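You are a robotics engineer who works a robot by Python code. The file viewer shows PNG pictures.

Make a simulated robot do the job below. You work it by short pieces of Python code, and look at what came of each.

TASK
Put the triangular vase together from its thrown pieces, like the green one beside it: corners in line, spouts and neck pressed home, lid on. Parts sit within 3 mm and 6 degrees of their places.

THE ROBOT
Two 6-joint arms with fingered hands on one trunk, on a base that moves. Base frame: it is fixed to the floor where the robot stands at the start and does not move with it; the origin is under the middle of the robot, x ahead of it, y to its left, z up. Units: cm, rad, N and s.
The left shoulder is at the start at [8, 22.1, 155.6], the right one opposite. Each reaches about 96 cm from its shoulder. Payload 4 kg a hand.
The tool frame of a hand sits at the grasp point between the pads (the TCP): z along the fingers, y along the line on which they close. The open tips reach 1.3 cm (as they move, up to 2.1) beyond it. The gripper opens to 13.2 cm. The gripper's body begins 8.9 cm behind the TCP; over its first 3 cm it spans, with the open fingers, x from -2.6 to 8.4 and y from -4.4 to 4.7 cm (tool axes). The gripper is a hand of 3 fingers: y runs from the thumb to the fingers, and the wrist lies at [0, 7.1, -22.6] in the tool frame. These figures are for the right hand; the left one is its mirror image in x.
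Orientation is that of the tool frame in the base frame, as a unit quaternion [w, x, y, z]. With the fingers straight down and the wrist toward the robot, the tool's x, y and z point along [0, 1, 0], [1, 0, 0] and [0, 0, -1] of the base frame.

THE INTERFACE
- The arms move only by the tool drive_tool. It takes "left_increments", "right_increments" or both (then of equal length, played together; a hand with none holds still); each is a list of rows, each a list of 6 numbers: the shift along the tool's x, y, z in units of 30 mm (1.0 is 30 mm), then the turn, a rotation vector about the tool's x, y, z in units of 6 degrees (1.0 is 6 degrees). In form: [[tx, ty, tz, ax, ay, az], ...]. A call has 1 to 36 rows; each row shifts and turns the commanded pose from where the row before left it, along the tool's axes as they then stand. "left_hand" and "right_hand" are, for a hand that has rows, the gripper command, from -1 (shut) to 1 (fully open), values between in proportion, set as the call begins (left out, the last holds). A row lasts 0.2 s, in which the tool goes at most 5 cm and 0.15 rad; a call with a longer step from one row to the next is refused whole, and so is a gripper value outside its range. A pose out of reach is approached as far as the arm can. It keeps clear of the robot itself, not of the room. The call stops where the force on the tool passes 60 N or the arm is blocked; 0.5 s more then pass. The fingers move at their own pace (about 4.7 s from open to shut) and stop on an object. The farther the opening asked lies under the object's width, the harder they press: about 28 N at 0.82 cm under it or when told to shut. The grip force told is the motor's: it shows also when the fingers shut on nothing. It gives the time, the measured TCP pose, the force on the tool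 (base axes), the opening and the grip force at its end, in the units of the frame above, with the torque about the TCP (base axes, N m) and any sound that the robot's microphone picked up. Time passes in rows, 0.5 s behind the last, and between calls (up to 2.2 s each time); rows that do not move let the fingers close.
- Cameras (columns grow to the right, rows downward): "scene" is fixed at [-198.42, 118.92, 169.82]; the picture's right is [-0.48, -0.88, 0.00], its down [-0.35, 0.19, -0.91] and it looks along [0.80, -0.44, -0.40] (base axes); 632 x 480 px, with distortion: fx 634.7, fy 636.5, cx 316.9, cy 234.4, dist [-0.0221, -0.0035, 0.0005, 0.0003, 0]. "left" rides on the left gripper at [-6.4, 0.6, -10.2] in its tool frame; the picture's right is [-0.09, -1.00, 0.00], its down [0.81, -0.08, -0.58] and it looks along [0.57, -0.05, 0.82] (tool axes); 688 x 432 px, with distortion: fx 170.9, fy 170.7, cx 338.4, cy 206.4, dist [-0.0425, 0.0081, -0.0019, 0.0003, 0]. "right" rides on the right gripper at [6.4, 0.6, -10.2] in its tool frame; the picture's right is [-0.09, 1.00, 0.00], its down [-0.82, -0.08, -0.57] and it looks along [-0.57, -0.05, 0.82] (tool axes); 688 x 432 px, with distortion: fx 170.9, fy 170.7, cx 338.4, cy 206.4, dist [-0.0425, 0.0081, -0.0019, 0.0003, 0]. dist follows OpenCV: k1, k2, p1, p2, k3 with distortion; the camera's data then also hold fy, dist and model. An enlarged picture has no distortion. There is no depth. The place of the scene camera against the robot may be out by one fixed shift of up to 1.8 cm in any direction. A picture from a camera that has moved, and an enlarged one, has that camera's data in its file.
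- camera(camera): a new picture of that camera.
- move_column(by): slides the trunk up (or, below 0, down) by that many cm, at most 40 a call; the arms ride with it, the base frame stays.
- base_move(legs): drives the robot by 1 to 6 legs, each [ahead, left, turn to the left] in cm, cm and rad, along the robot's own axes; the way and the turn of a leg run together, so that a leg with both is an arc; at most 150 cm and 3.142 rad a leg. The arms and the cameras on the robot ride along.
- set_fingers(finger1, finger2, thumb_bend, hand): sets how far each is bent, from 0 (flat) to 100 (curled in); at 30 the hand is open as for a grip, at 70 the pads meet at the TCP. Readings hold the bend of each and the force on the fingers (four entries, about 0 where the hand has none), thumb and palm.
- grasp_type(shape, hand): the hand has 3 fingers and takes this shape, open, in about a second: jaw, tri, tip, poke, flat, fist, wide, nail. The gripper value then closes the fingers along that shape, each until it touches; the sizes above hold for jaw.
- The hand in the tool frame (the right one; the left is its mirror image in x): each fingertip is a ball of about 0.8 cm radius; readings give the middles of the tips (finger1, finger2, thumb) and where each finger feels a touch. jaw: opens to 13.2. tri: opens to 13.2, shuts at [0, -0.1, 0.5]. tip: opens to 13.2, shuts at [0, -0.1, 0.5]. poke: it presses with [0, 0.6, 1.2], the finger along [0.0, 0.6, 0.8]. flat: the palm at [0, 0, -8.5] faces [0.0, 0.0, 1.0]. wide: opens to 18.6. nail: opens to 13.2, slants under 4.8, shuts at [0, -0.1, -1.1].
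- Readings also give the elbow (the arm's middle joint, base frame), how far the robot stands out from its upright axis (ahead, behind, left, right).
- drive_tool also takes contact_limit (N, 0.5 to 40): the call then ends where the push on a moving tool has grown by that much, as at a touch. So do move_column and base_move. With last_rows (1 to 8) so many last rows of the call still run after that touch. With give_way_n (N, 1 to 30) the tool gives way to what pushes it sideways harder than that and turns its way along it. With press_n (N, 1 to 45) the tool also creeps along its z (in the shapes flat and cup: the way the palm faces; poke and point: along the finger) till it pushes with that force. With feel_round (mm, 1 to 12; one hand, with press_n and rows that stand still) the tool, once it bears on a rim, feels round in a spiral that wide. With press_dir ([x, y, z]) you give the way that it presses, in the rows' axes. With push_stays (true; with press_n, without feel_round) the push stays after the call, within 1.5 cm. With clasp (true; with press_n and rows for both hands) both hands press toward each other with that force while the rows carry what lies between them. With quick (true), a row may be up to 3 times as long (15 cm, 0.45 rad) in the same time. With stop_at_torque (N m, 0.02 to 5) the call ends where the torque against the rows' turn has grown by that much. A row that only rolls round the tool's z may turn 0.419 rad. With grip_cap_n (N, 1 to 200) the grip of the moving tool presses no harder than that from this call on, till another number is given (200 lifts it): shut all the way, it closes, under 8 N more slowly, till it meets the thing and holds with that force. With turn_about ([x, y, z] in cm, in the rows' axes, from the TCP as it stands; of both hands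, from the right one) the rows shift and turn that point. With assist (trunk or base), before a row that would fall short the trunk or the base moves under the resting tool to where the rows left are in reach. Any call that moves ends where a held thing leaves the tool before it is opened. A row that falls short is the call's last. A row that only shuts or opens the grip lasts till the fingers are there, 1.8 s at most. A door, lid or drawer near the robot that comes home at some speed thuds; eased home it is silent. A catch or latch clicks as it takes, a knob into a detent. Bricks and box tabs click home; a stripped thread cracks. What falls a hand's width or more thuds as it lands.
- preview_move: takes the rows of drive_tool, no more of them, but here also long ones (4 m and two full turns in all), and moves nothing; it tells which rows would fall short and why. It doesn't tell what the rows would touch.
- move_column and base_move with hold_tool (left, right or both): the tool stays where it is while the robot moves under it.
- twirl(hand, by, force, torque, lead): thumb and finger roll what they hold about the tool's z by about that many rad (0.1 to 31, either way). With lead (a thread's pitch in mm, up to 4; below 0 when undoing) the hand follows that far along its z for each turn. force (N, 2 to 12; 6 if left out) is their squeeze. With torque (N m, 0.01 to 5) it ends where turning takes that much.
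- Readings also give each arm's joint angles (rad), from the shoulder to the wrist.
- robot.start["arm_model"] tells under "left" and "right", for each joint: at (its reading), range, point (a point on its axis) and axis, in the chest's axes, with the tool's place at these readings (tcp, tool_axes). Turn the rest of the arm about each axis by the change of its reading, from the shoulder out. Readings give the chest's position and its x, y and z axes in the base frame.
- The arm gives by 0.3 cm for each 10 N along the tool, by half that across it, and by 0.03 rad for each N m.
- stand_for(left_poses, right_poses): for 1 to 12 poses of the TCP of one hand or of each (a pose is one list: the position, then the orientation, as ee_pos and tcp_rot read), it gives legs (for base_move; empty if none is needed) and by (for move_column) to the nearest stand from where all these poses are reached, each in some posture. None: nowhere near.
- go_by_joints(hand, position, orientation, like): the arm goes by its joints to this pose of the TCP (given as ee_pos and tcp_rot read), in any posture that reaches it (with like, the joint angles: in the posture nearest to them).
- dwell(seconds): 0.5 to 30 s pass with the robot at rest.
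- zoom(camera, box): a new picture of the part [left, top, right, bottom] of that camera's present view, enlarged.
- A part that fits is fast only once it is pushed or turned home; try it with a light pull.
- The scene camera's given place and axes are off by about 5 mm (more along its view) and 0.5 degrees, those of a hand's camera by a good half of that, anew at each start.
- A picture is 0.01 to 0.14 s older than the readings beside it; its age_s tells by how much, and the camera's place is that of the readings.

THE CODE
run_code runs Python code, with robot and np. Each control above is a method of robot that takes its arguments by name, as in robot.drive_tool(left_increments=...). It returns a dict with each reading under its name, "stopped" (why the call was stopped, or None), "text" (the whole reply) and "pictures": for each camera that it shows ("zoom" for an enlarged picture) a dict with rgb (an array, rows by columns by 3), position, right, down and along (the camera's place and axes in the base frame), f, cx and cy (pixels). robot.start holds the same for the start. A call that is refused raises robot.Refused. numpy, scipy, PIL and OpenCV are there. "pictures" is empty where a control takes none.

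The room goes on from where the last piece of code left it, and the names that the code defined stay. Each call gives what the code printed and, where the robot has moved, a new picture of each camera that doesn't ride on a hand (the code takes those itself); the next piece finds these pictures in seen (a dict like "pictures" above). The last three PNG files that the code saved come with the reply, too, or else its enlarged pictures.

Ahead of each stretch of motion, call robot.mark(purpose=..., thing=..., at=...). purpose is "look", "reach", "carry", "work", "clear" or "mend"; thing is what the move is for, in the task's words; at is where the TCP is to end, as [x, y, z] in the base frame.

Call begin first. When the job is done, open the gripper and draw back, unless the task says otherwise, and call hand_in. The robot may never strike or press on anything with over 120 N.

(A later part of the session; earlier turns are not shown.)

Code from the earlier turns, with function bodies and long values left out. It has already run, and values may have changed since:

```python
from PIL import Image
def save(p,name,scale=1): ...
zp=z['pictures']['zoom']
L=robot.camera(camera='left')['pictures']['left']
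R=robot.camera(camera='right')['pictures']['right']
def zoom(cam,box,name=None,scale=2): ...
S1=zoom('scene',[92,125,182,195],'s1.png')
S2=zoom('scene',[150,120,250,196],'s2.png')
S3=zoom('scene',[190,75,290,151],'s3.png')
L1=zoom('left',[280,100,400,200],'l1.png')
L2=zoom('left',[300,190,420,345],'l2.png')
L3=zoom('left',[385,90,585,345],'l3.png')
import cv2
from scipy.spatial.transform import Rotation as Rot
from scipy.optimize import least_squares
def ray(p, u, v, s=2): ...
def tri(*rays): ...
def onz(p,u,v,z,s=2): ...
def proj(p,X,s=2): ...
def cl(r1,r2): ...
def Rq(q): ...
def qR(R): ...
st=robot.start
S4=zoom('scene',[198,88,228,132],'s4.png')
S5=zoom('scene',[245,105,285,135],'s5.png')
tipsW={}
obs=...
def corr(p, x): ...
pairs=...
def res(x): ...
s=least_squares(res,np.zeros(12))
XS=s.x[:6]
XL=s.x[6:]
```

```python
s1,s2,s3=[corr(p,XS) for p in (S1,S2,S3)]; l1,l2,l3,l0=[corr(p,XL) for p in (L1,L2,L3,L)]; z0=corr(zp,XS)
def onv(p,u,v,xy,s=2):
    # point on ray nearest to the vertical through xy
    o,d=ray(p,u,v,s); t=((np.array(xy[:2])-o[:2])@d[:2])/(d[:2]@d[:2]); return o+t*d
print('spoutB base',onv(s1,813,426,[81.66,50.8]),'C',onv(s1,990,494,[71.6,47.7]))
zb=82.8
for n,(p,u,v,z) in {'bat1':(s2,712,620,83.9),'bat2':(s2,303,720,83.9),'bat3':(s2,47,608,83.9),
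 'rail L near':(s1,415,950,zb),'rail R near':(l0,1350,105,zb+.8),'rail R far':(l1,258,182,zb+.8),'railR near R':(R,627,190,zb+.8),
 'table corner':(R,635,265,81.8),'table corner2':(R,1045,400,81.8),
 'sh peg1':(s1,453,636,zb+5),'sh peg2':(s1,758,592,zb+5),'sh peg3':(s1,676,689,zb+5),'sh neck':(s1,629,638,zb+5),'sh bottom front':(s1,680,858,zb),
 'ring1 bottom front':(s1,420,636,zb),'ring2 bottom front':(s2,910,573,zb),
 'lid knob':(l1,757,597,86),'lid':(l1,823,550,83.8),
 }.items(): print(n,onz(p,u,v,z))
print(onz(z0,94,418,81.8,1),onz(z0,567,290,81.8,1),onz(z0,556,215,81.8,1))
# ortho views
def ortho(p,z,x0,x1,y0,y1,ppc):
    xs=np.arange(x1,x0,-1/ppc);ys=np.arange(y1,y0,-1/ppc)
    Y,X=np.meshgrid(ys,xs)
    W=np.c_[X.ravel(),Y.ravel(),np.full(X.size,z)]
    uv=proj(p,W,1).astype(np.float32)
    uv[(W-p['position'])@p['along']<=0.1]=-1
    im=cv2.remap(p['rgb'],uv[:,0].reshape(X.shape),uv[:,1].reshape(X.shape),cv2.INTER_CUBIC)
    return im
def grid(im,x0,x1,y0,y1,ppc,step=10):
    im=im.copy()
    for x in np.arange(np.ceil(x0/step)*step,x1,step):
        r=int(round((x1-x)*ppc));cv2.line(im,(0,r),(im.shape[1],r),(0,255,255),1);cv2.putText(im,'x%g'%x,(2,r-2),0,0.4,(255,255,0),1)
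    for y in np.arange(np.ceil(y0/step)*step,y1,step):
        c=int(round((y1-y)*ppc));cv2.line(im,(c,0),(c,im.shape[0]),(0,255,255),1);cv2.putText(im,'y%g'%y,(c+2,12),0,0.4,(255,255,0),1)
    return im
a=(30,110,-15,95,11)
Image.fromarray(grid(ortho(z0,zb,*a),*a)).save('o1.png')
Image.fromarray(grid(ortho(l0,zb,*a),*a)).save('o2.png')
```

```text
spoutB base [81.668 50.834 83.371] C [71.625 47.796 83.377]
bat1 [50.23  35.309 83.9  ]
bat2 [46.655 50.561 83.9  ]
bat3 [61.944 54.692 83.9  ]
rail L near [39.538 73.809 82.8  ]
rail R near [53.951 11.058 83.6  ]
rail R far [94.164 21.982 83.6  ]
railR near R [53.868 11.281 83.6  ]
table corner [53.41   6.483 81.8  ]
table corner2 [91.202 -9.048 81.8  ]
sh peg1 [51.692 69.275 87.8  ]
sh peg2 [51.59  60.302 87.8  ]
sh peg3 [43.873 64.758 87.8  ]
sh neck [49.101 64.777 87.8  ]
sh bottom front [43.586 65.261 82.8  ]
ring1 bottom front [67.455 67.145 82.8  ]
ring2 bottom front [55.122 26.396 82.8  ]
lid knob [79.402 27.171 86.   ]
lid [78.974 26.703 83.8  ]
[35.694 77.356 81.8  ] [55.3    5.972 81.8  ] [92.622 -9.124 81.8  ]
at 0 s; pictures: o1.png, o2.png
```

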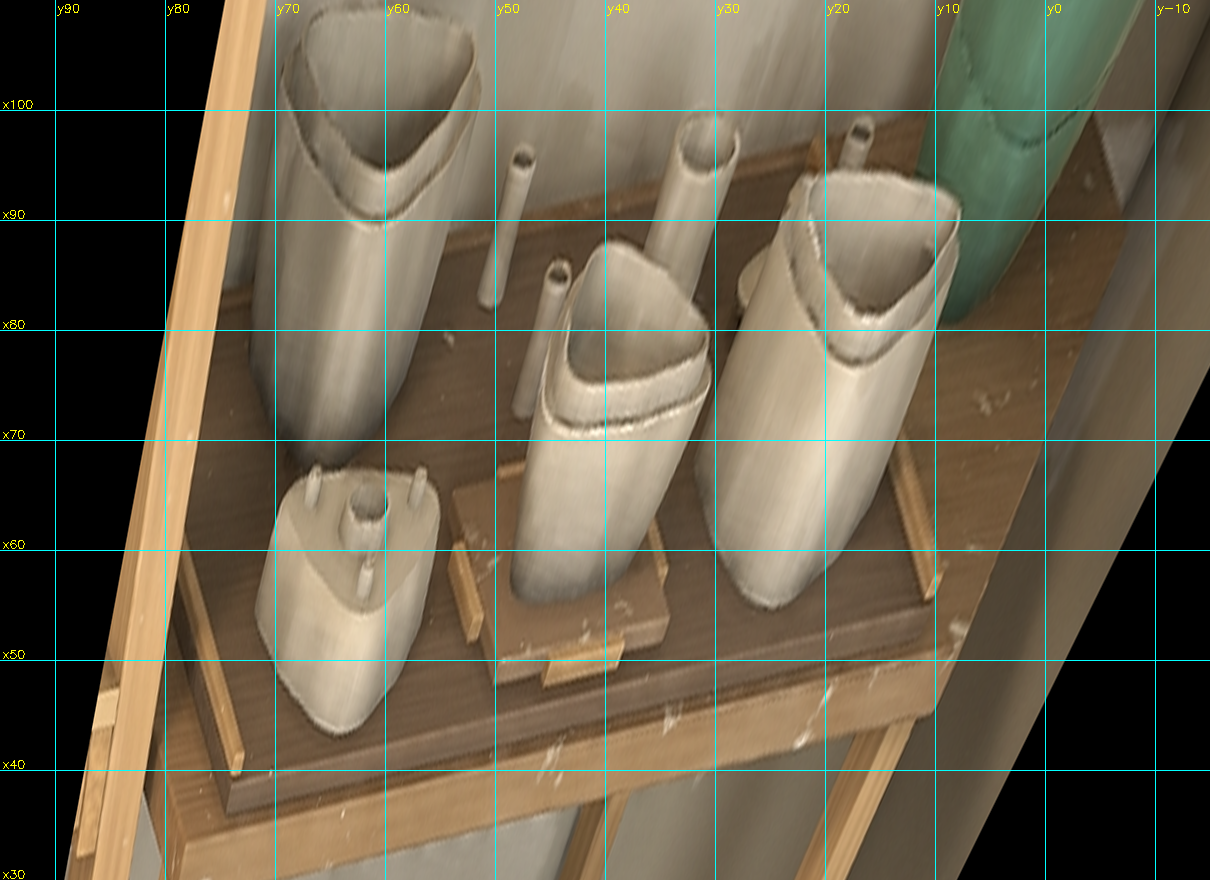

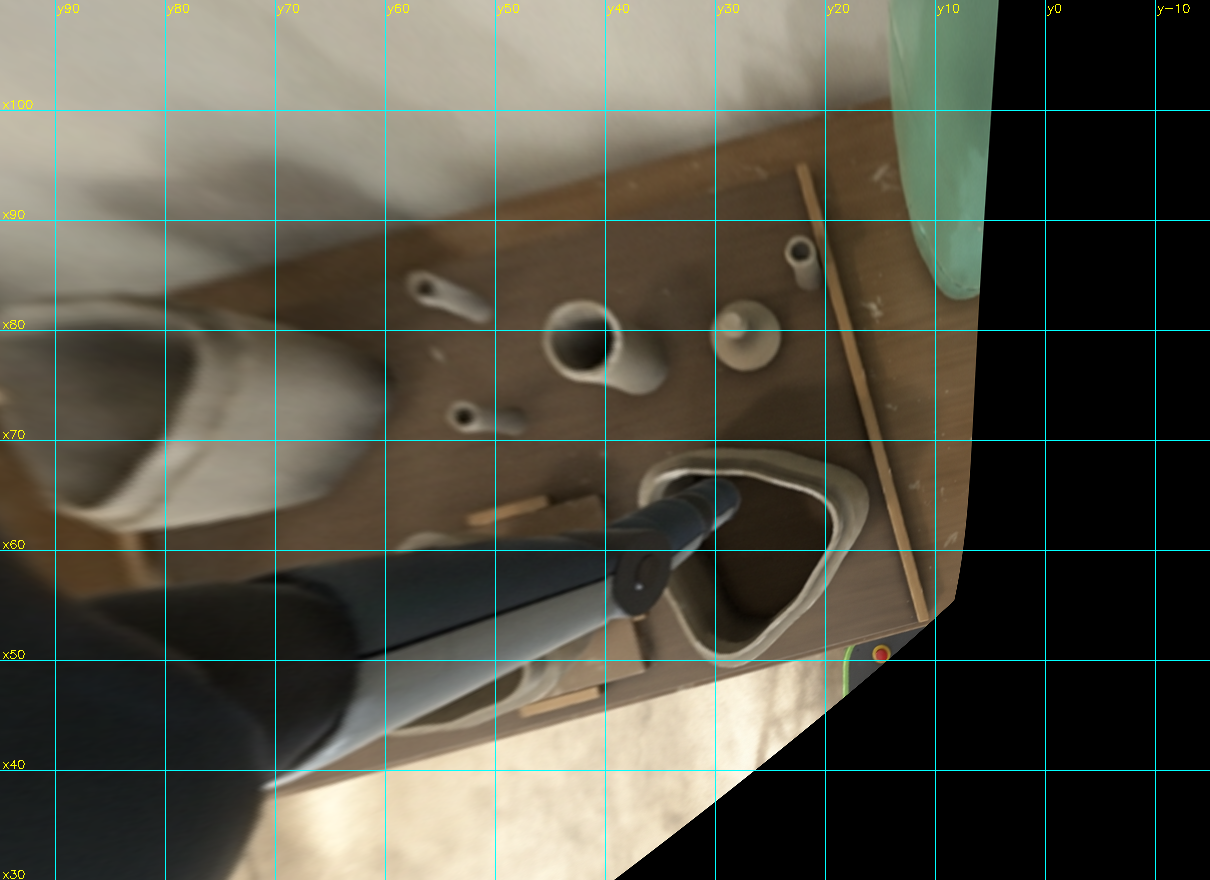

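```python
L4=zoom('left',[398,100,565,250],'l4.png')
S6=zoom('scene',[195,133,242,170],'s6.png')
S7=zoom('scene',[158,143,205,180],'s7.png')
sc=corr(robot.start['pictures']['scene'],XS)
for n,u,v in [('shelf post',119,375),('table leg L',136,376),('table leg R',262,322),('base corner',272,365)]:
    X=onz(sc,u,v,0,1);print(n,X,X[:2]@[.966,.259],X[:2]@[-.259,.966])
```

```text
shelf post [42.329 84.003  0.   ] 62.64630001639664 70.18415505082226
table leg L [38.117 77.645  0.   ] 56.930631188819525 65.13275214063803
table leg R [52.172 11.215  0.   ] 53.302606193711625 -2.6790391619025753
base corner [17.344 22.111  0.   ] 22.480680894312684 16.866856528270553
at 0 s; pictures: l4.png, s6.png, s7.png
```

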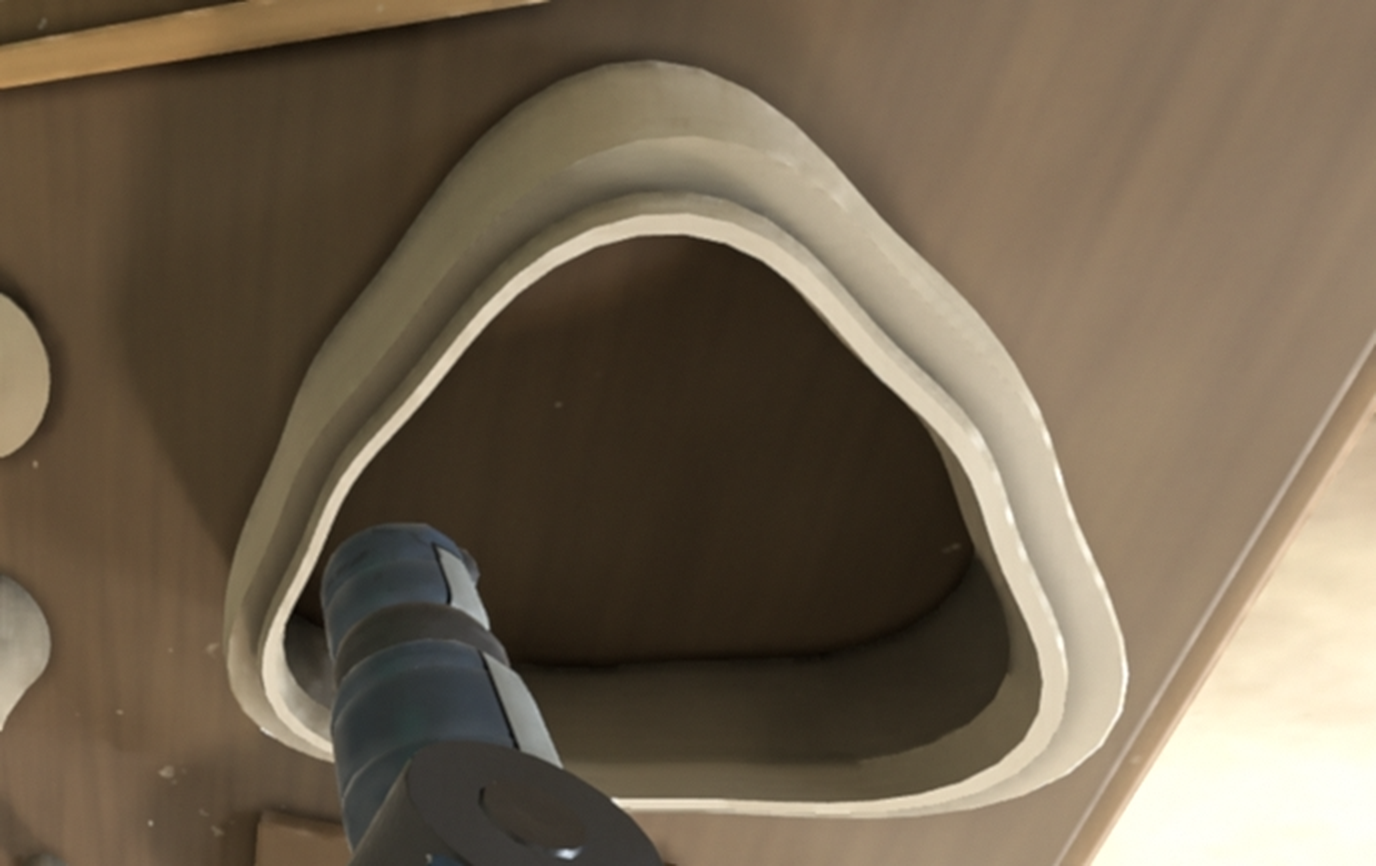

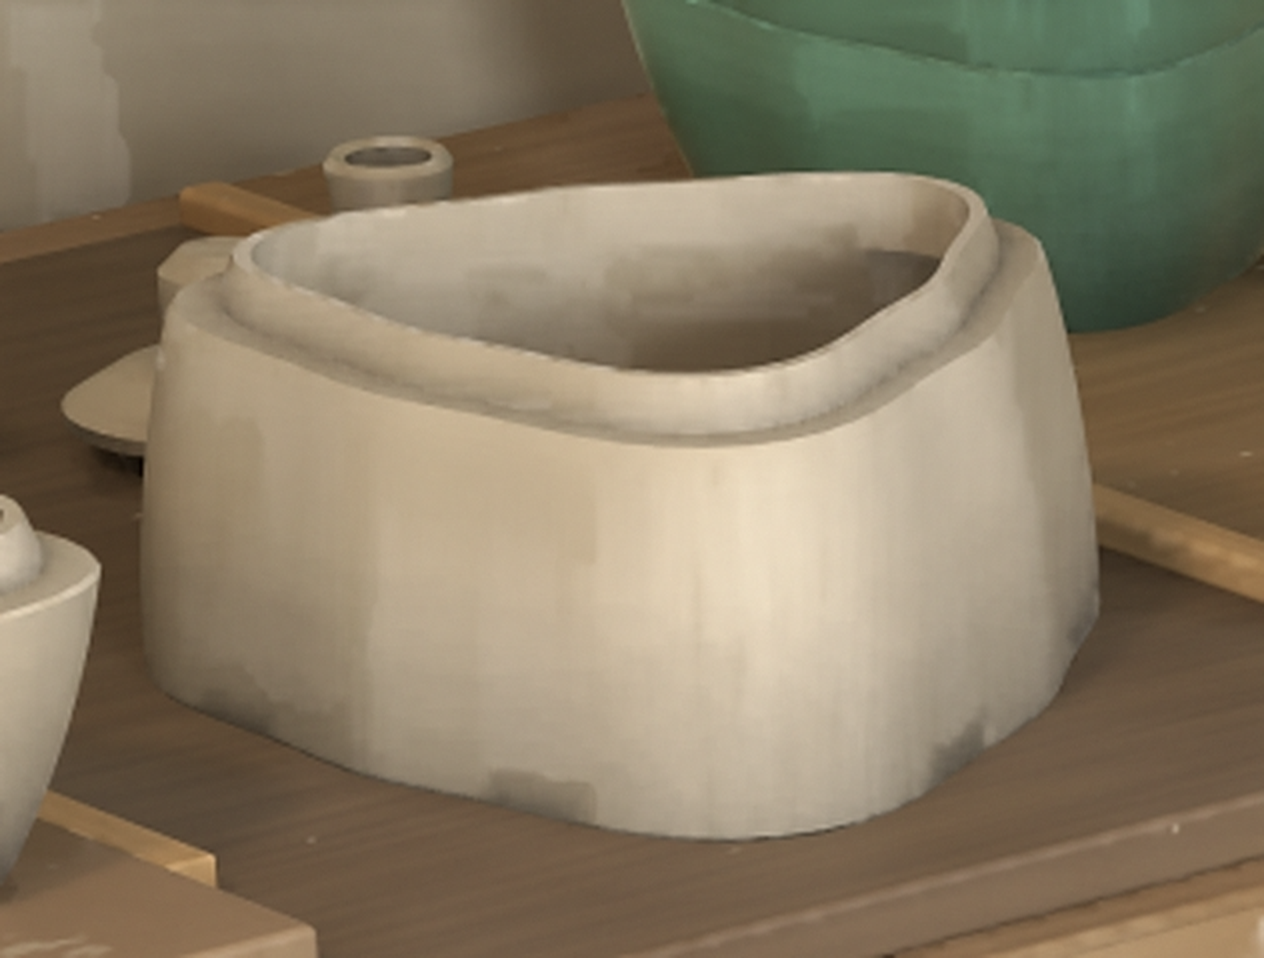

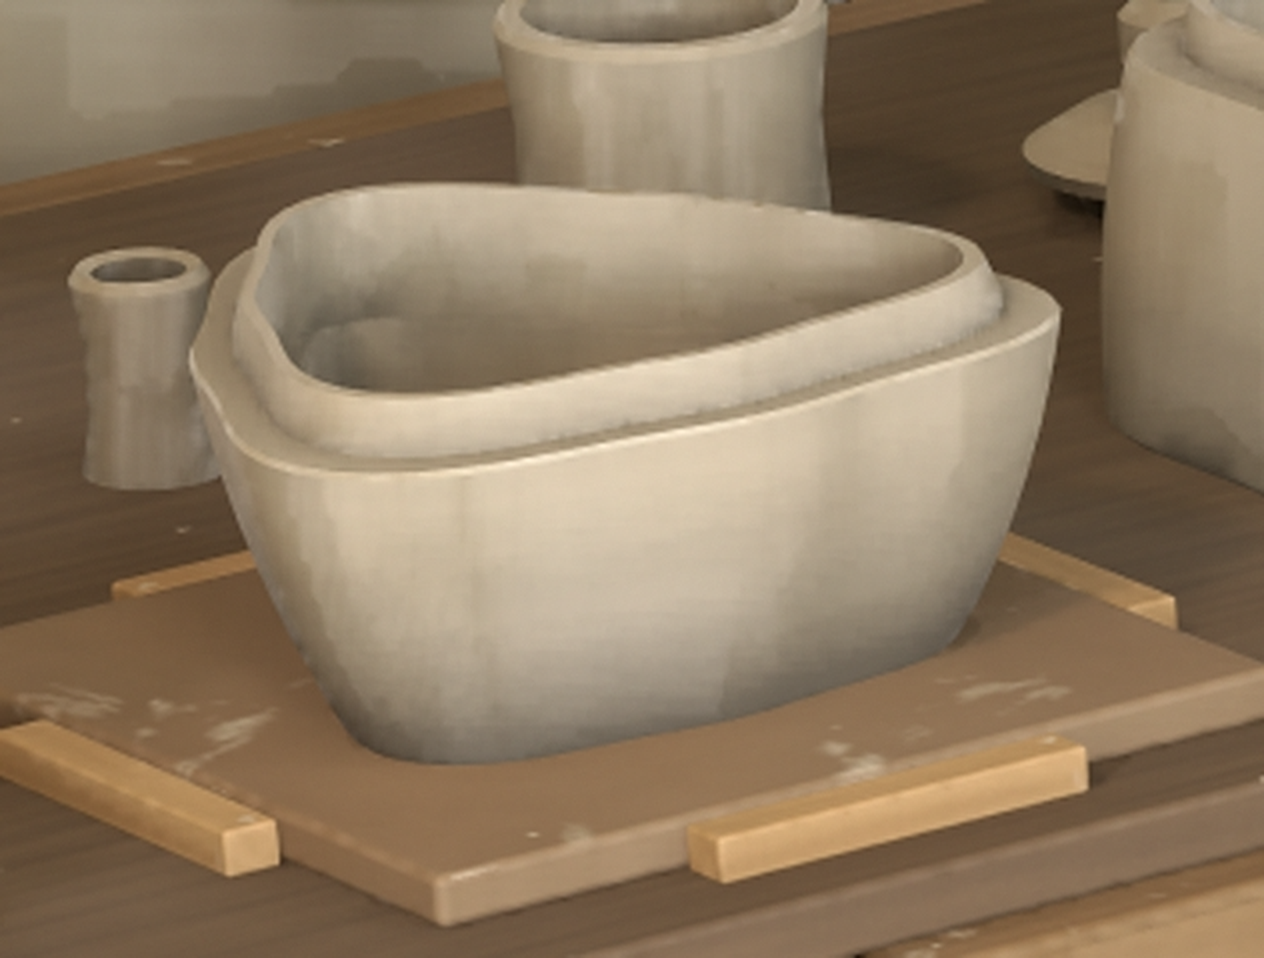

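```python
l4=corr(L4,XL);s6=corr(S6,XS);s7=corr(S7,XS)
in2_l=[(286,640),(293,608),(320,557),(340,505),(362,470),(400,432),(445,378),(490,320),(545,274),(610,243),(680,234),(740,251),(790,283),(840,337),(890,387),(935,430),(970,478),(995,545),(1020,608),(1041,660),(1036,715),(1005,757),(955,785),(890,799),(800,802),(700,798),(620,797),(325,737),(296,708),(284,672)]
out2_s=[(232,255),(262,231),(330,215),(440,201),(560,186),(700,180),(800,172),(880,171),(950,181),(985,205),(975,232),(940,283),(880,323),(840,355),(780,372),(700,378),(620,372),(520,352),(420,333),(330,305),(260,280)]
for z in (90.5,91,91.5):
    A=np.array([onz(l4,u,v,z) for u,v in in2_l]);B=np.array([onz(s6,u,v,z) for u,v in out2_s])
    print(z,A.min(0),A.max(0),B.min(0),B.max(0))
a=(50,72,13,35,45)
Image.fromarray(grid(ortho(l4,91.2,*a),*a,step=5)).save('o1.png')
Image.fromarray(grid(ortho(s6,91.2,*a),*a,step=5)).save('o2.png')
```

```text
90.5 [55.25 18.34 90.5 ] [67.309 30.675 90.5  ] [55.852 17.72  90.5  ] [68.431 30.442 90.5  ]
91 [55.559 18.278 91.   ] [67.335 30.324 91.   ] [54.245 18.361 91.   ] [66.744 31.002 91.   ]
91.5 [55.867 18.216 91.5  ] [67.361 29.974 91.5  ] [52.637 19.002 91.5  ] [65.057 31.563 91.5  ]
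at 0 s; pictures: o1.png, o2.png
```

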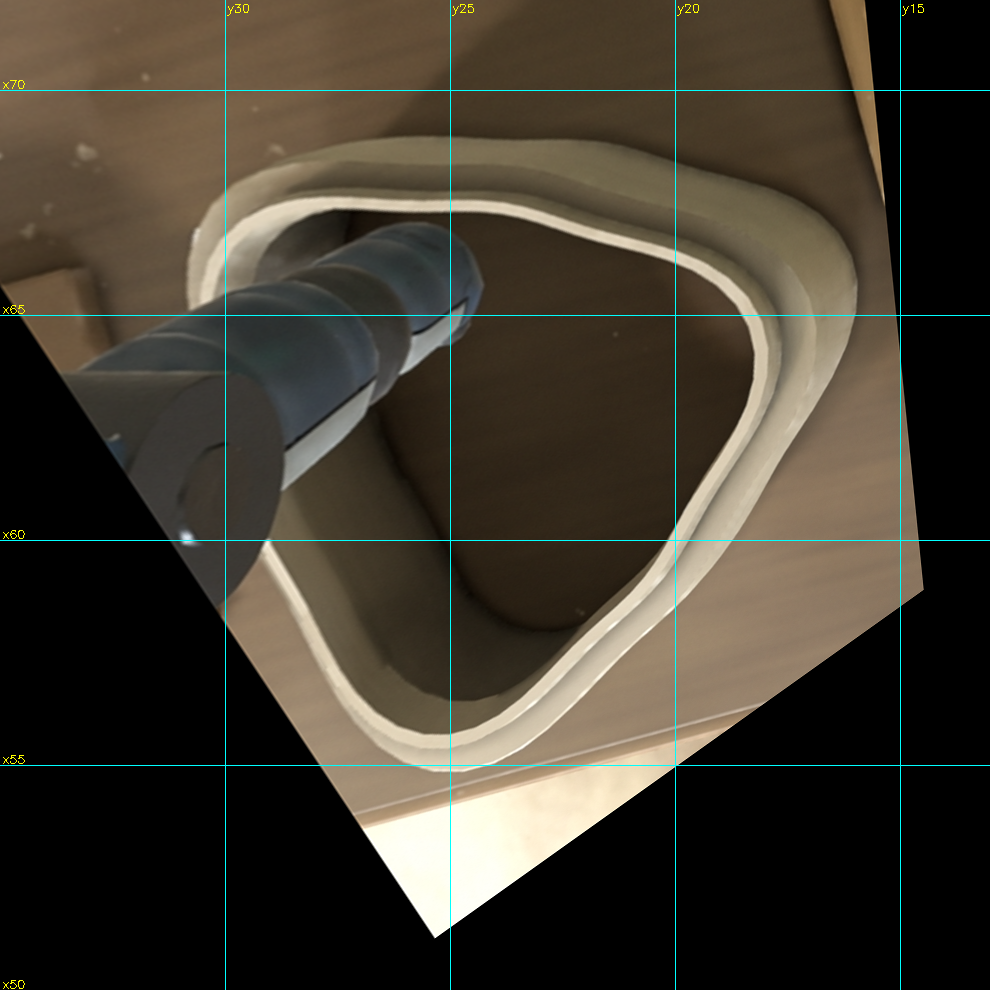

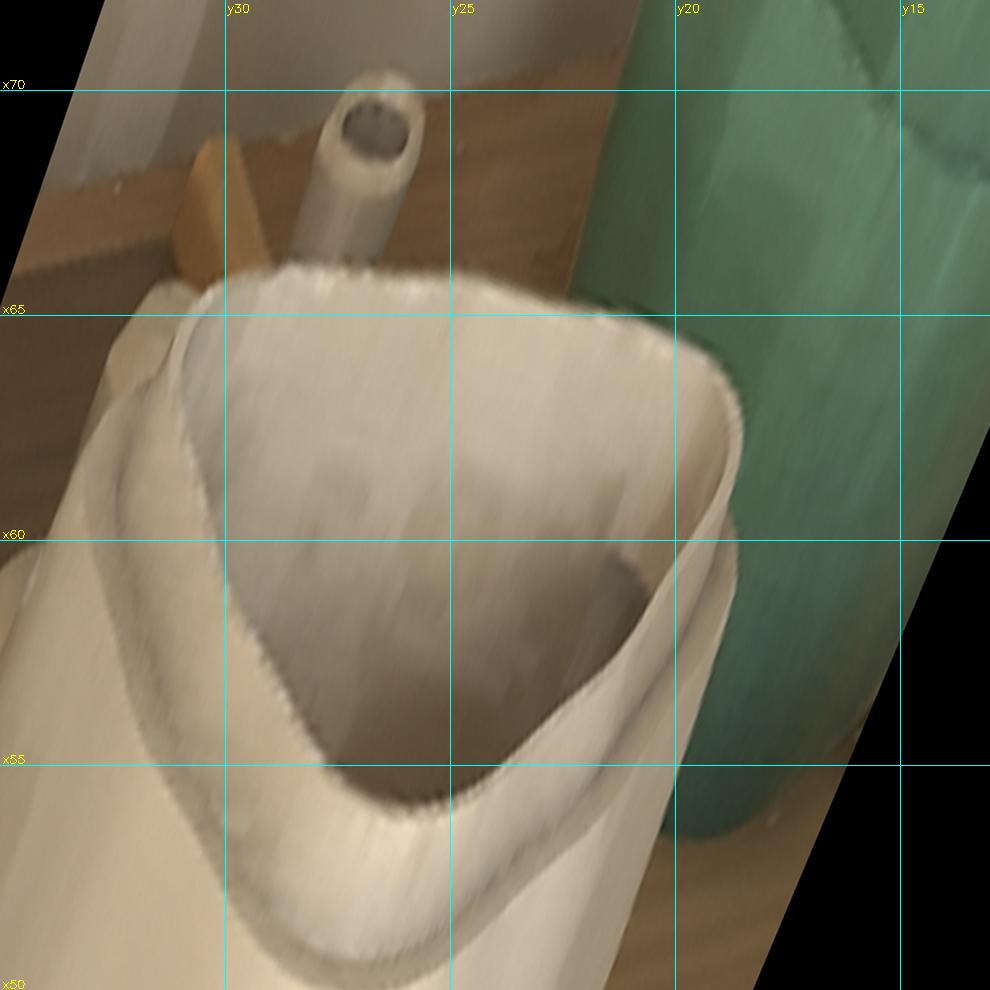

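```python
A=np.array([onz(l4,u,v,90.75) for u,v in in2_l])
def shp(t,c): return 1+c[0]*np.cos(3*t)+c[1]*np.cos(6*t)+c[2]*np.cos(9*t)
def f(x):
    d=A[:,:2]-x[:2];t=np.arctan2(d[:,1],d[:,0])-x[2]
    return np.hypot(*d.T)-x[3]*shp(t,x[4:])
s=least_squares(f,[62,24,np.pi,6,.1,0,0]);print(s.x,np.degrees(s.x[2]),s.fun)
CS=s.x[4:].copy()
TT=np.linspace(0,2*np.pi,721)
def outline(cx,cy,th,Rr,z,off=0,t=TT):
    r=Rr*shp(t,CS)+off
    return np.c_[cx+r*np.cos(t+th),cy+r*np.sin(t+th),np.full(len(t),z)]
def circle(cx,cy,r,z,t=TT): return np.c_[cx+r*np.cos(t),cy+r*np.sin(t),np.full(len(t),z)]
def cdist(p,C,pts,s=2):
    # signed distance (cm at the object) from picture points to the projected curve
    uv=proj(p,C,s);pts=np.array(pts,float)
    a=uv[:-1];b=uv[1:];ab=b-a;l2_=(ab**2).sum(1)+1e-12
    out=[]
    dep=(C-p['position'])@p['along']
    for q in pts:
        t=np.clip(((q-a)*ab).sum(1)/l2_,0,1);d=q-(a+ab*t[:,None]);n=np.hypot(*d.T);i=n.argmin()
        out.append(np.sign(ab[i,0]*d[i,1]-ab[i,1]*d[i,0])*n[i]/s/p['f']*dep[i])
    return np.array(out)
def overlay(p,curves,name,s=2,pts=None):
    im=cv2.resize(p['rgb'],None,fx=s,fy=s,interpolation=cv2.INTER_CUBIC)
    cols=[(255,0,0),(0,255,0),(0,128,255),(255,0,255),(255,255,0),(0,255,255)]
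    for i,C in enumerate(curves):
        uv=proj(p,C,s)
        for q in uv[::6] if len(uv)>100 else uv:
            if np.all(np.abs(q)<1e4): cv2.circle(im,(int(round(q[0]*8)),int(round(q[1]*8))),10,cols[i%6],-1,cv2.LINE_AA,3)
    Image.fromarray(im).save(name)
sh2_l=[(1127,680),(1104,590),(1070,520),(1045,432),(1105,740),(1060,777),(980,808),(680,137),(620,143),(560,161),(770,156),(835,197),(226,640),(232,690),(262,730)]
bot2_l=[(650,61),(580,69),(510,112),(440,188),(380,272),(320,350),(720,75),(780,112)]
sh2_s=[(175,310),(230,346),(320,379),(440,408),(560,436),(690,449),(790,440),(860,415),(930,372),(990,335),(1040,245),(1010,224)]
bot2_s=[(160,688),(260,735),(370,776),(480,800),(600,827),(730,840),(850,824),(920,795),(990,744),(1055,692),(1098,615)]
def f2(x):
    cx,cy,th,Ri,Ro,zt,Rs,zs,Rb,zb_=x
    return np.r_[cdist(l4,outline(cx,cy,th,Ri,zt),in2_l),cdist(s6,outline(cx,cy,th,Ro,zt),out2_s),
      cdist(l4,outline(cx,cy,th,Rs,zs),sh2_l),cdist(s6,outline(cx,cy,th,Rs,zs),sh2_s),
      cdist(l4,outline(cx,cy,th,Rb,zb_),bot2_l),cdist(s6,outline(cx,cy,th,Rb,zb_),bot2_s)]
s=least_squares(f2,[62.3,24.4,3.07,5.8,6.1,90.75,7,89.8,7.8,83.3]);print(s.x,np.degrees(s.x[2]),s.fun)
ring2=s.x.copy()
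S8=zoom('scene',[96,138,143,175],'s8.png');S9=zoom('scene',[113,160,160,197],'s9.png')
cx,cy,th,Ri,Ro,zt,Rs,zs,Rb,zb_=ring2
overlay(l4,[outline(cx,cy,th,Ri,zt),outline(cx,cy,th,Ro,zt),outline(cx,cy,th,Rs,zs),outline(cx,cy,th,Rb,zb_)],'o1.png')
```

```text
[62.135 24.778  2.996  5.714  0.147  0.039 -0.001] 171.6779056730135 [-0.072  0.061  0.028  0.049  0.036 -0.025 -0.011  0.04   0.027  0.033  0.044 -0.001 -0.014 -0.033 -0.01  -0.03  -0.018  0.007 -0.034 -0.014 -0.02
  0.018  0.061  0.05   0.029  0.012 -0.032 -0.004 -0.072 -0.106]
[62.157 24.759  2.99   5.703  6.023 90.765  6.947 89.883  7.734 83.37 ] 171.33762600702605 [-0.097  0.029  0.011  0.041  0.024 -0.037 -0.01   0.04   0.026  0.027  0.033 -0.02  -0.035 -0.053 -0.015 -0.035 -0.014  0.034 -0.009  0.026  0.019
  0.051  0.072  0.048  0.027  0.024 -0.005  0.02  -0.062 -0.124 -0.052 -0.013 -0.01  -0.008 -0.024 -0.057 -0.025 -0.012 -0.005  0.056  0.066  0.018
  0.047  0.124  0.048 -0.023 -0.071 -0.089 -0.08  -0.029 -0.029 -0.019 -0.027 -0.085 -0.057  0.004 -0.004  0.019 -0.041  0.018  0.133 -0.069 -0.045
  0.111  0.087  0.08  -0.055  0.03   0.016 -0.025  0.014  0.001  0.003 -0.041 -0.004  0.017  0.062 -0.05  -0.039  0.061 -0.007 -0.042 -0.027 -0.027
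 -0.015  0.06  -0.044  0.02  -0.021 -0.007 -0.018  0.016  0.016  0.016  0.017 -0.01   0.038]
at 0 s; pictures: s8.png, s9.png, o1.png
```

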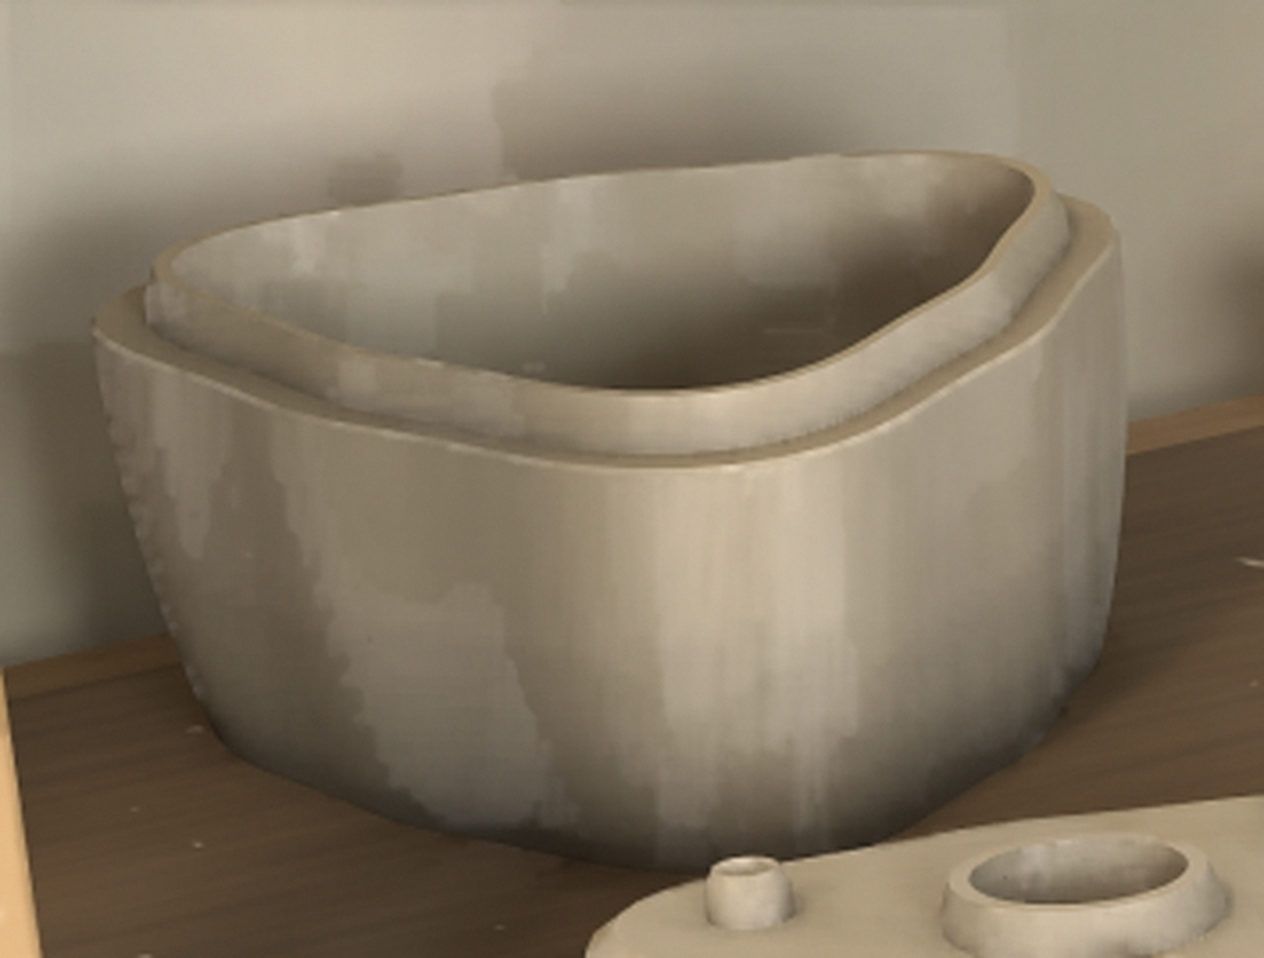

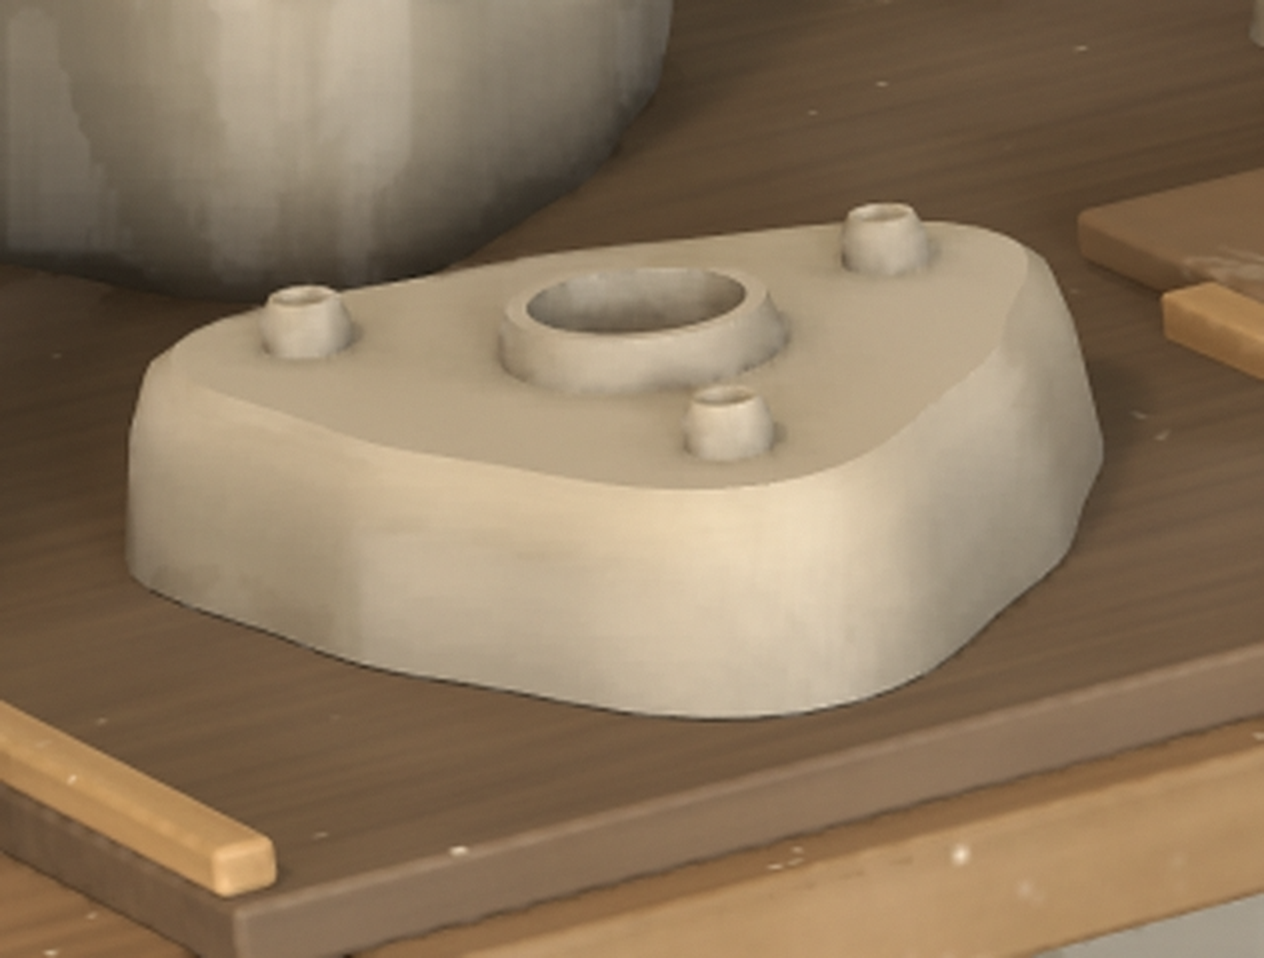

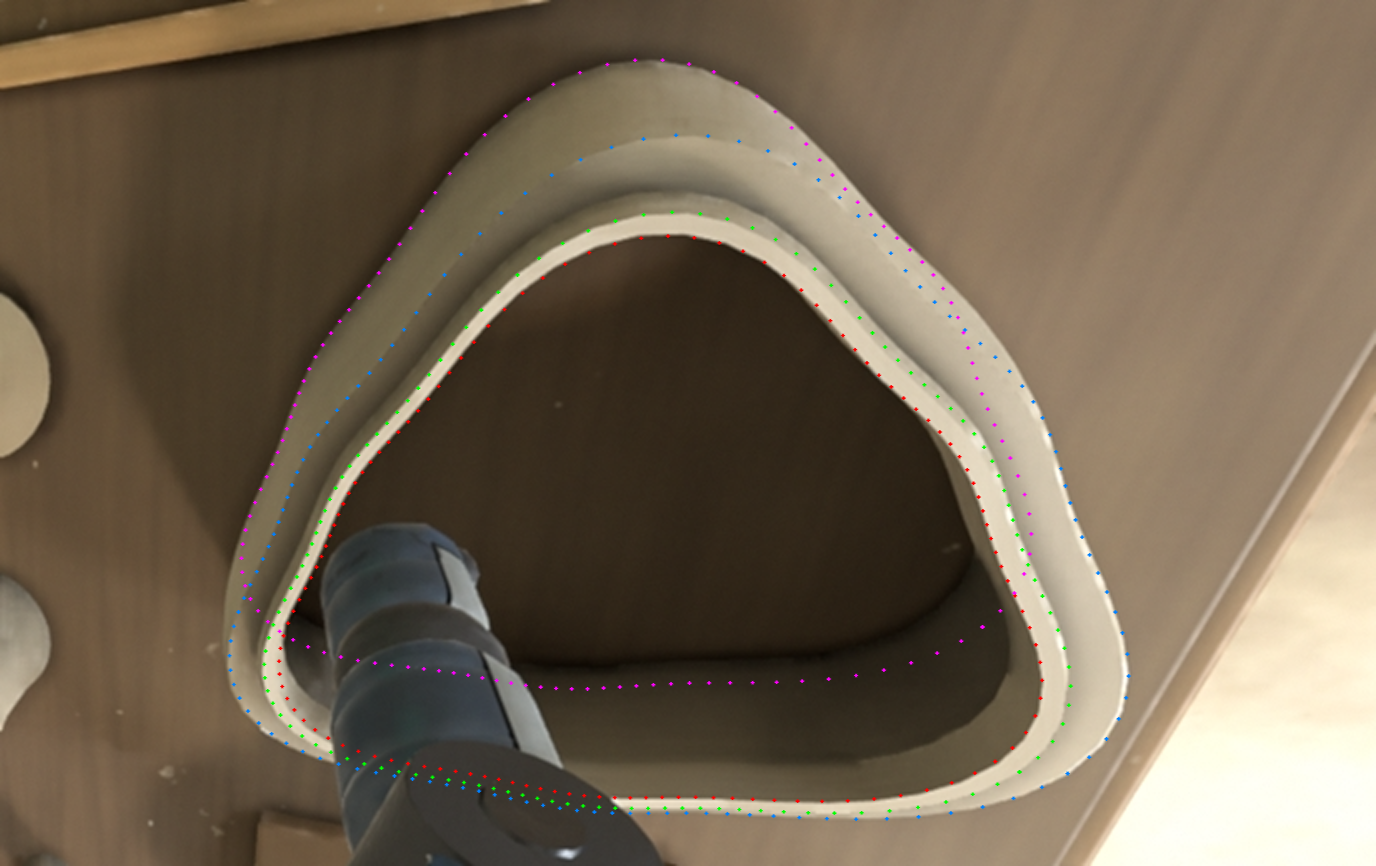

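```python
CS=np.array([0.148,0.037,0.0]);ZB=83.37
o1_s=[(152,268),(185,242),(260,221),(380,204),(500,187),(600,173),(740,163),(860,152),(950,150),(1020,162),(1050,190),(1025,232),(985,283),(920,322),(860,360),(780,387),(680,398),(580,394),(480,374),(360,355),(270,326),(180,295)]
s1_s=[(93,325),(120,350),(200,381),(310,418),(420,438),(540,461),(660,471),(770,464),(860,439),(950,390),(1040,338),(1085,280),(1115,232),(1095,207),(125,294)]
b1_s=[(225,748),(290,783),(400,822),(520,845),(640,868),(900,830),(980,777),(1045,735),(1100,660)]
o1_l=[(525,580),(560,583),(620,621),(680,683),(735,745),(757,780),(740,797),(680,788),(600,753),(530,715),(500,670),(502,620)]
def f1(x):
    cx,cy,th,Ro,zt,Rs,zs,Rb=x
    return np.r_[cdist(s8,outline(cx,cy,th,Ro,zt),o1_s),cdist(s8,outline(cx,cy,th,Rs,zs),s1_s),cdist(s8,outline(cx,cy,th,Rb,ZB),b1_s),0.3*cdist(l2,outline(cx,cy,th,Ro,zt),o1_l)]
s8=corr(S8,XS);s9=corr(S9,XS)
s=least_squares(f1,[73,66.5,3.0,6.8,90.75,7.7,89.8,6.6]);print('ring1',s.x,np.degrees(s.x[2]),s.fun);ring1=s.x.copy()
of_s=[(240,300),(256,250),(280,212),(330,189),(400,181),(520,185),(680,193),(800,209),(910,224),(965,240),(980,262),(950,291),(850,320),(720,356),(600,375),(480,396),(380,401),(310,390),(270,355)]
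sf_s=[(189,360),(210,405),(240,445),(290,468),(380,476),(480,469),(620,442),(760,416),(900,372),(1010,343),(1060,310),(1030,284),(205,310),(225,268)]
bf_s=[(365,745),(410,763),(480,764),(600,745),(740,720),(860,680),(945,650)]
sf_l=[(720,715),(712,775),(690,810),(655,831),(403,675),(408,697)]
def ff(x):
    cx,cy,th,Ro,zt,Rs,zs,Rb,zb_=x
    return np.r_[cdist(s7,outline(cx,cy,th,Ro,zt),of_s),cdist(s7,outline(cx,cy,th,Rs,zs),sf_s),cdist(s7,outline(cx,cy,th,Rb,zb_),bf_s),0.5*cdist(l3,outline(cx,cy,th,Rs,zs),sf_l)]
s=least_squares(ff,[56,45,2.4,5.8,90.5,6.6,89.6,5,84.1]);print('foot',s.x,np.degrees(s.x[2]),s.fun);foot=s.x.copy()
ts_s=[(167,358),(215,323),(400,279),(540,252),(700,238),(820,226),(960,223),(1025,252),(1000,345),(940,398),(870,452),(790,481),(690,490),(590,483),(480,464),(370,444),(260,408)]
bs_s=[(132,580),(200,614),(290,643),(380,670),(500,690),(620,711),(730,719),(840,705),(930,668),(1000,610),(1065,555),(1103,455)]
pg_s=[(303,294),(883,211),(724,395),(636,301)]
def fs(x):
    cx,cy,th,Rt,zt,Rb,rp,zp_,zn=x
    P=np.array([[cx+rp*np.cos(th+a),cy+rp*np.sin(th+a),zp_] for a in (-2*np.pi/3,2*np.pi/3,0)]+[[cx,cy,zn]])
    return np.r_[cdist(s9,outline(cx,cy,th,Rt,zt),ts_s),cdist(s9,outline(cx,cy,th,Rb,ZB),bs_s),((proj(s9,P)-pg_s)/2/s9['f']*265*2).ravel()]
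s=least_squares(fs,[49,65,3.1,6,86.6,7,5.2,87.5,87.5]);print('shoulder',s.x,np.degrees(s.x[2]),s.fun);shd=s.x.copy()
k=(np.array([50,65,87])-s9['position'])@s9['along']/2/s9['f'];print('cm/px',k,'peg base',91*k,'peg top',64*k,'collar base',288*k,'top',262*k)
k=(np.array([71.6,47.7,87])-s7['position'])@s7['along']/2/s7['f'];print('spout top',143*k,'bore',96*k,'neck top',335*k*1.025,'neck waist',305*k*1.025)
```

```text
ring1 [72.556 65.708  3.092  6.736 91.456  7.673 90.569  6.618] 177.1664198150953 [ 0.039  0.036  0.031 -0.008 -0.027 -0.008 -0.029 -0.01   0.001 -0.034 -0.03   0.014  0.027  0.015  0.027  0.009 -0.024 -0.03  -0.078 -0.042 -0.04
 -0.028  0.018 -0.02   0.005 -0.014 -0.021 -0.013 -0.017  0.005 -0.023 -0.02   0.046  0.038  0.014 -0.065  0.014  0.07   0.029 -0.006 -0.037 -0.032
 -0.105 -0.106 -0.028  0.069 -0.023  0.044  0.13   0.079  0.11   0.121 -0.01   0.057  0.008 -0.003 -0.074 -0.101]
foot [55.431 45.142  2.347  5.726 90.646  6.687 89.764  4.93  84.28 ] 134.48881755050652 [-0.004  0.005  0.031  0.077  0.037 -0.02  -0.004 -0.014 -0.001 -0.015 -0.037  0.084  0.055  0.049 -0.002 -0.01  -0.02  -0.021 -0.061  0.035  0.064
 -0.024 -0.012 -0.015  0.006 -0.011 -0.002 -0.06   0.011  0.044 -0.044  0.031 -0.014 -0.044  0.009 -0.011 -0.019  0.039 -0.017  0.04  -0.05   0.007
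  0.078 -0.115 -0.064  0.004]
shoulder [50.049 64.571  3.14   6.142 86.676  7.05   5.227 87.506 87.476] 179.9264835460793 [ 0.058 -0.008  0.021  0.03  -0.038 -0.061 -0.023 -0.03   0.034  0.005 -0.009 -0.005 -0.03  -0.025 -0.017 -0.015 -0.005  0.059  0.051  0.027  0.003
 -0.012 -0.023 -0.001 -0.007 -0.034 -0.03   0.004 -0.044 -0.03   0.034 -0.057 -0.042 -0.022  0.019  0.018 -0.002]
cm/px 0.015551527284981355 peg base 1.4151889829333033 peg top 0.9952977462388067 collar base 4.478839858074631 top 4.074500148665115
spout top 2.4410625499501037 bore 1.6387552782881816 neck top 5.8615374341896285 neck waist 5.336623634112945
at 0 s; pictures: none, as the robot has not moved
```

```python
AM=robot.start['arm_model'];JI=[0,1,3,4,5,6]
def fk(h,q,pts=False):
    m=AM[h];Rm=np.eye(3);t=np.zeros(3);P=[]
    for i,qi in zip(JI,q):
        a=np.array(m['axis'][i]);a/=np.linalg.norm(a);p=np.array(m['point'][i]);d=qi-m['at'][i]
        K=np.array([[0,-a[2],a[1]],[a[2],0,-a[0]],[-a[1],a[0],0]]);Ri=np.eye(3)+np.sin(d)*K+(1-np.cos(d))*K@K
        P.append(Rm@p+t)
        t=t+Rm@(p-Ri@p);Rm=Rm@Ri
    out=(Rm@np.array(m['tcp'])+t,Rm@np.array(m['tool_axes']).T)
    return out+(np.array(P),) if pts else out
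def Rz(a): return Rot.from_rotvec([0,0,a]).as_matrix()
def Rdown(yaw_deg):
    # fingers down, tool y pointing along yaw
    return Rz(np.radians(yaw_deg))@np.array([[0,1,0],[1,0,0],[0,0,-1.]])
def lim(h): return np.array([AM[h]['range'][i] for i in JI])
def ik(h,P,Rm,chest,q0):
    cp,cR=chest;Pc=cR.T@(np.array(P)-cp);Rc=cR.T@Rm;q=np.array(q0,float)
    def e(q):
        p,r=fk(h,q);return np.r_[(p-Pc)/30,Rot.from_matrix(r@Rc.T).as_rotvec()]
    for it in range(40):
        r=e(q)
        if np.abs(r).max()<1e-4: break
        J=np.array([(e(q+1e-5*np.eye(6)[i])-r)/1e-5 for i in range(6)]).T
        d=-np.linalg.solve(J.T@J+1e-4*np.eye(6),J.T@r);q+=d*min(1,0.5/np.abs(d).max())
    L_=lim(h)
    return q,(np.minimum(q-L_[:,0],L_[:,1]-q).min() if np.abs(r).max()<1e-3 else -9)
def aik(h,P,Rm,chest):
    cp,cR=chest;Pc=cR.T@(np.array(P)-cp);Rc=cR.T@Rm;out=[]
    for j6 in (-1.2,):
        for j7 in (-2,0,2):
            q,m=ik(h,P,Rm,chest,[0,.6,1.2,0,j6,j7]);q=(q+np.pi)%(2*np.pi)-np.pi
            if m>-9:
                if q[4]>0: q=q+[0,0,0,np.pi,-2*q[4],np.pi];q=(q+np.pi)%(2*np.pi)-np.pi
                L_=lim(h);return q,np.minimum(q-L_[:,0],L_[:,1]-q).min()
    return np.zeros(6),-9
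def chest_at(x,y,hd,z): return (np.array([x,y,z])+Rz(hd)@[.35,.1,0],Rz(hd))
ch=chest_at(14,22,np.radians(15),146)
for h in ('left','right'):
  for n,P in [('ring1',(72.5,65.7,90)),('foot',(55.4,45.1,96)),('top',(55.4,45.1,116)),('spoutA',(84.6,21.4,86))]:
    print(h,n)
    for yaw in range(-180,180,30):
        q,m=aik(h,P,Rdown(yaw),ch)
        if m>-9: print('   ',yaw,q,round(m,2))
# finger joints
for n,u,v in [('pip',282,178),('dip',264,381),('tip',310,521)]:
    o,d=ray(corr(S5,XS),u,v);yy=5.34+1.2+(0.95 if n!='tip' else 0);X=o+d*(yy-o[1])/d[1];print(n,X-[56.51,5.34,98.59])
for n,u,v,xx in [('pip',948,418,2.15),('dip',912,348,2.15),('thumb',424,487,1.2)]:
    o,d=ray(R,u,v);yy=5.34+xx;X=o+d*(yy-o[1])/d[1];print(n,X-[56.51,5.34,98.59])
```

```text
left ring1
    -180 [ 0.128  0.431  1.215  0.293 -1.009  2.678] 0.32
    -150 [ 0.059  0.42   1.232 -0.156 -0.973 -2.897] 0.11
    -120 [-0.     0.476  1.144 -0.522 -1.145 -2.254] 0.75
    -90 [-0.032  0.589  0.956 -0.686 -1.407 -1.734] 0.6
    -60 [-0.03   0.76   0.652 -0.664 -1.635 -1.248] 0.37
    90 [ 0.189  0.837  0.505  0.621 -1.673  1.08 ] 0.33
    120 [ 0.201  0.636  0.875  0.7   -1.489  1.582] 0.52
    150 [ 0.18   0.506  1.096  0.597 -1.224  2.079] 0.78
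left foot
    -180 [-0.27  -0.114  2.092 -0.004 -1.283 -3.133] -0.13
    -150 [-0.376 -0.083  2.061 -0.397 -1.402 -2.554] 0.45
    -120 [-0.438 -0.006  1.98  -0.651 -1.673 -2.089] 0.33
    -90 [-0.446  0.088  1.871 -0.759 -1.983 -1.696] 0.02
    -60 [-0.41   0.173  1.763 -0.72  -2.277 -1.286] -0.27
    -30 [-0.345  0.232  1.684 -0.481 -2.512 -0.746] -0.5
    0 [-0.268  0.252  1.655  0.01  -2.609  0.012] -0.6
    30 [-0.19   0.23   1.685  0.495 -2.506  0.765] -0.5
    60 [-0.126  0.171  1.765  0.727 -2.269  1.299] -0.26
    90 [-0.091  0.085  1.873  0.761 -1.974  1.707] 0.03
    120 [-0.1   -0.009  1.982  0.649 -1.664  2.101] 0.34
    150 [-0.164 -0.085  2.063  0.391 -1.396  2.57 ] 0.43
left top
    -180 [-0.269  0.235  2.395 -0.004 -1.935 -3.136] -0.13
    -150 [-0.374  0.257  2.359 -0.429 -1.99  -2.81 ] 0.02
    -120 [-0.437  0.312  2.267 -0.793 -2.134 -2.51 ] -0.13
    -90 [-0.445  0.38   2.148 -1.071 -2.341 -2.24 ] -0.33
    -60 [-0.409  0.443  2.035 -1.271 -2.588 -1.992] -0.58
    -30 [-0.344  0.487  1.955 -1.404 -2.861 -1.745] -0.85
    0 [-0.267  0.502  1.926  0.363 -3.129  0.366] -1.12
    30 [-0.19   0.486  1.956  1.404 -2.852  1.752] -0.84
    60 [-0.126  0.441  2.037  1.27  -2.58   1.999] -0.57
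    90 [-0.091  0.378  2.151  1.069 -2.333  2.248] -0.33
    120 [-0.1    0.31   2.27   0.788 -2.128  2.518] -0.12
    150 [-0.163  0.256  2.361  0.423 -1.986  2.82 ] 0.02
left spoutA
right ring1
right foot
    -180 [-0.849  0.272  1.63  -0.612 -1.553 -2.131] 0.45
    -150 [-0.795  0.202  1.725 -0.343 -1.32  -2.627] 0.37
    -120 [-0.714  0.18   1.754  0.049 -1.241  3.072] -0.07
    -90 [-0.638  0.214  1.708  0.422 -1.364  2.504] 0.5
    -60 [-0.592  0.292  1.599  0.656 -1.617  2.028] 0.39
    -30 [-0.587  0.391  1.454  0.733 -1.908  1.604] 0.1
    0 [-0.617  0.485  1.305  0.648 -2.177  1.152] -0.17
    30 [-0.669  0.553  1.195  0.376 -2.371  0.594] -0.36
    60 [-0.732  0.573  1.16  -0.051 -2.434 -0.081] -0.43
    90 [-0.793  0.54   1.215 -0.453 -2.336 -0.736] -0.33
    120 [-0.841  0.465  1.339 -0.68  -2.119 -1.264] -0.11
    150 [-0.863  0.367  1.49  -0.725 -1.841 -1.702] 0.17
right top
    -180 [-0.848  0.518  1.9   -0.673 -1.969 -2.444] 0.04
    -150 [-0.794  0.465  1.996 -0.342 -1.824 -2.806] 0.18
    -120 [-0.714  0.449  2.026  0.048 -1.781  3.098] -0.1
    -90 [-0.637  0.475  1.979  0.43  -1.849  2.721] 0.16
    -60 [-0.592  0.533  1.87   0.74  -2.013  2.364] -0.01
    -30 [-0.587  0.608  1.729  0.939 -2.244  2.02 ] -0.24
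    0 [-0.616  0.68   1.591  1.    -2.512  1.644] -0.5
    30 [-0.668  0.73   1.493  0.803 -2.779  1.087] -0.77
    60 [-0.731  0.746  1.464 -0.145 -2.907 -0.184] -0.9
    90 [-0.792  0.721  1.511 -0.885 -2.721 -1.252] -0.71
    120 [-0.84   0.664  1.622 -0.998 -2.449 -1.739] -0.44
    150 [-0.863  0.59   1.763 -0.9   -2.187 -2.1  ] -0.18
right spoutA
    -180 [-0.095  0.444  1.079 -0.296 -0.882 -2.673] 0.33
    -150 [-0.026  0.436  1.091  0.199 -0.857  2.828] 0.17
    -120 [ 0.032  0.502  0.987  0.571 -1.049  2.146] 0.86
    -90 [ 0.062  0.639  0.753  0.71  -1.308  1.61 ] 0.7
    120 [-0.171  0.678  0.682 -0.715 -1.355 -1.505] 0.65
    150 [-0.148  0.524  0.95  -0.618 -1.102 -2.028] 0.91
pip [5.544 2.15  5.042]
dip [6.475 2.15  1.856]
tip [ 7.171  1.2   -0.489]
pip [5.408 2.15  5.019]
dip [6.37  2.15  2.021]
thumb [-5.659  1.2    4.997]
at 0 s; pictures: none, as the robot has not moved
```

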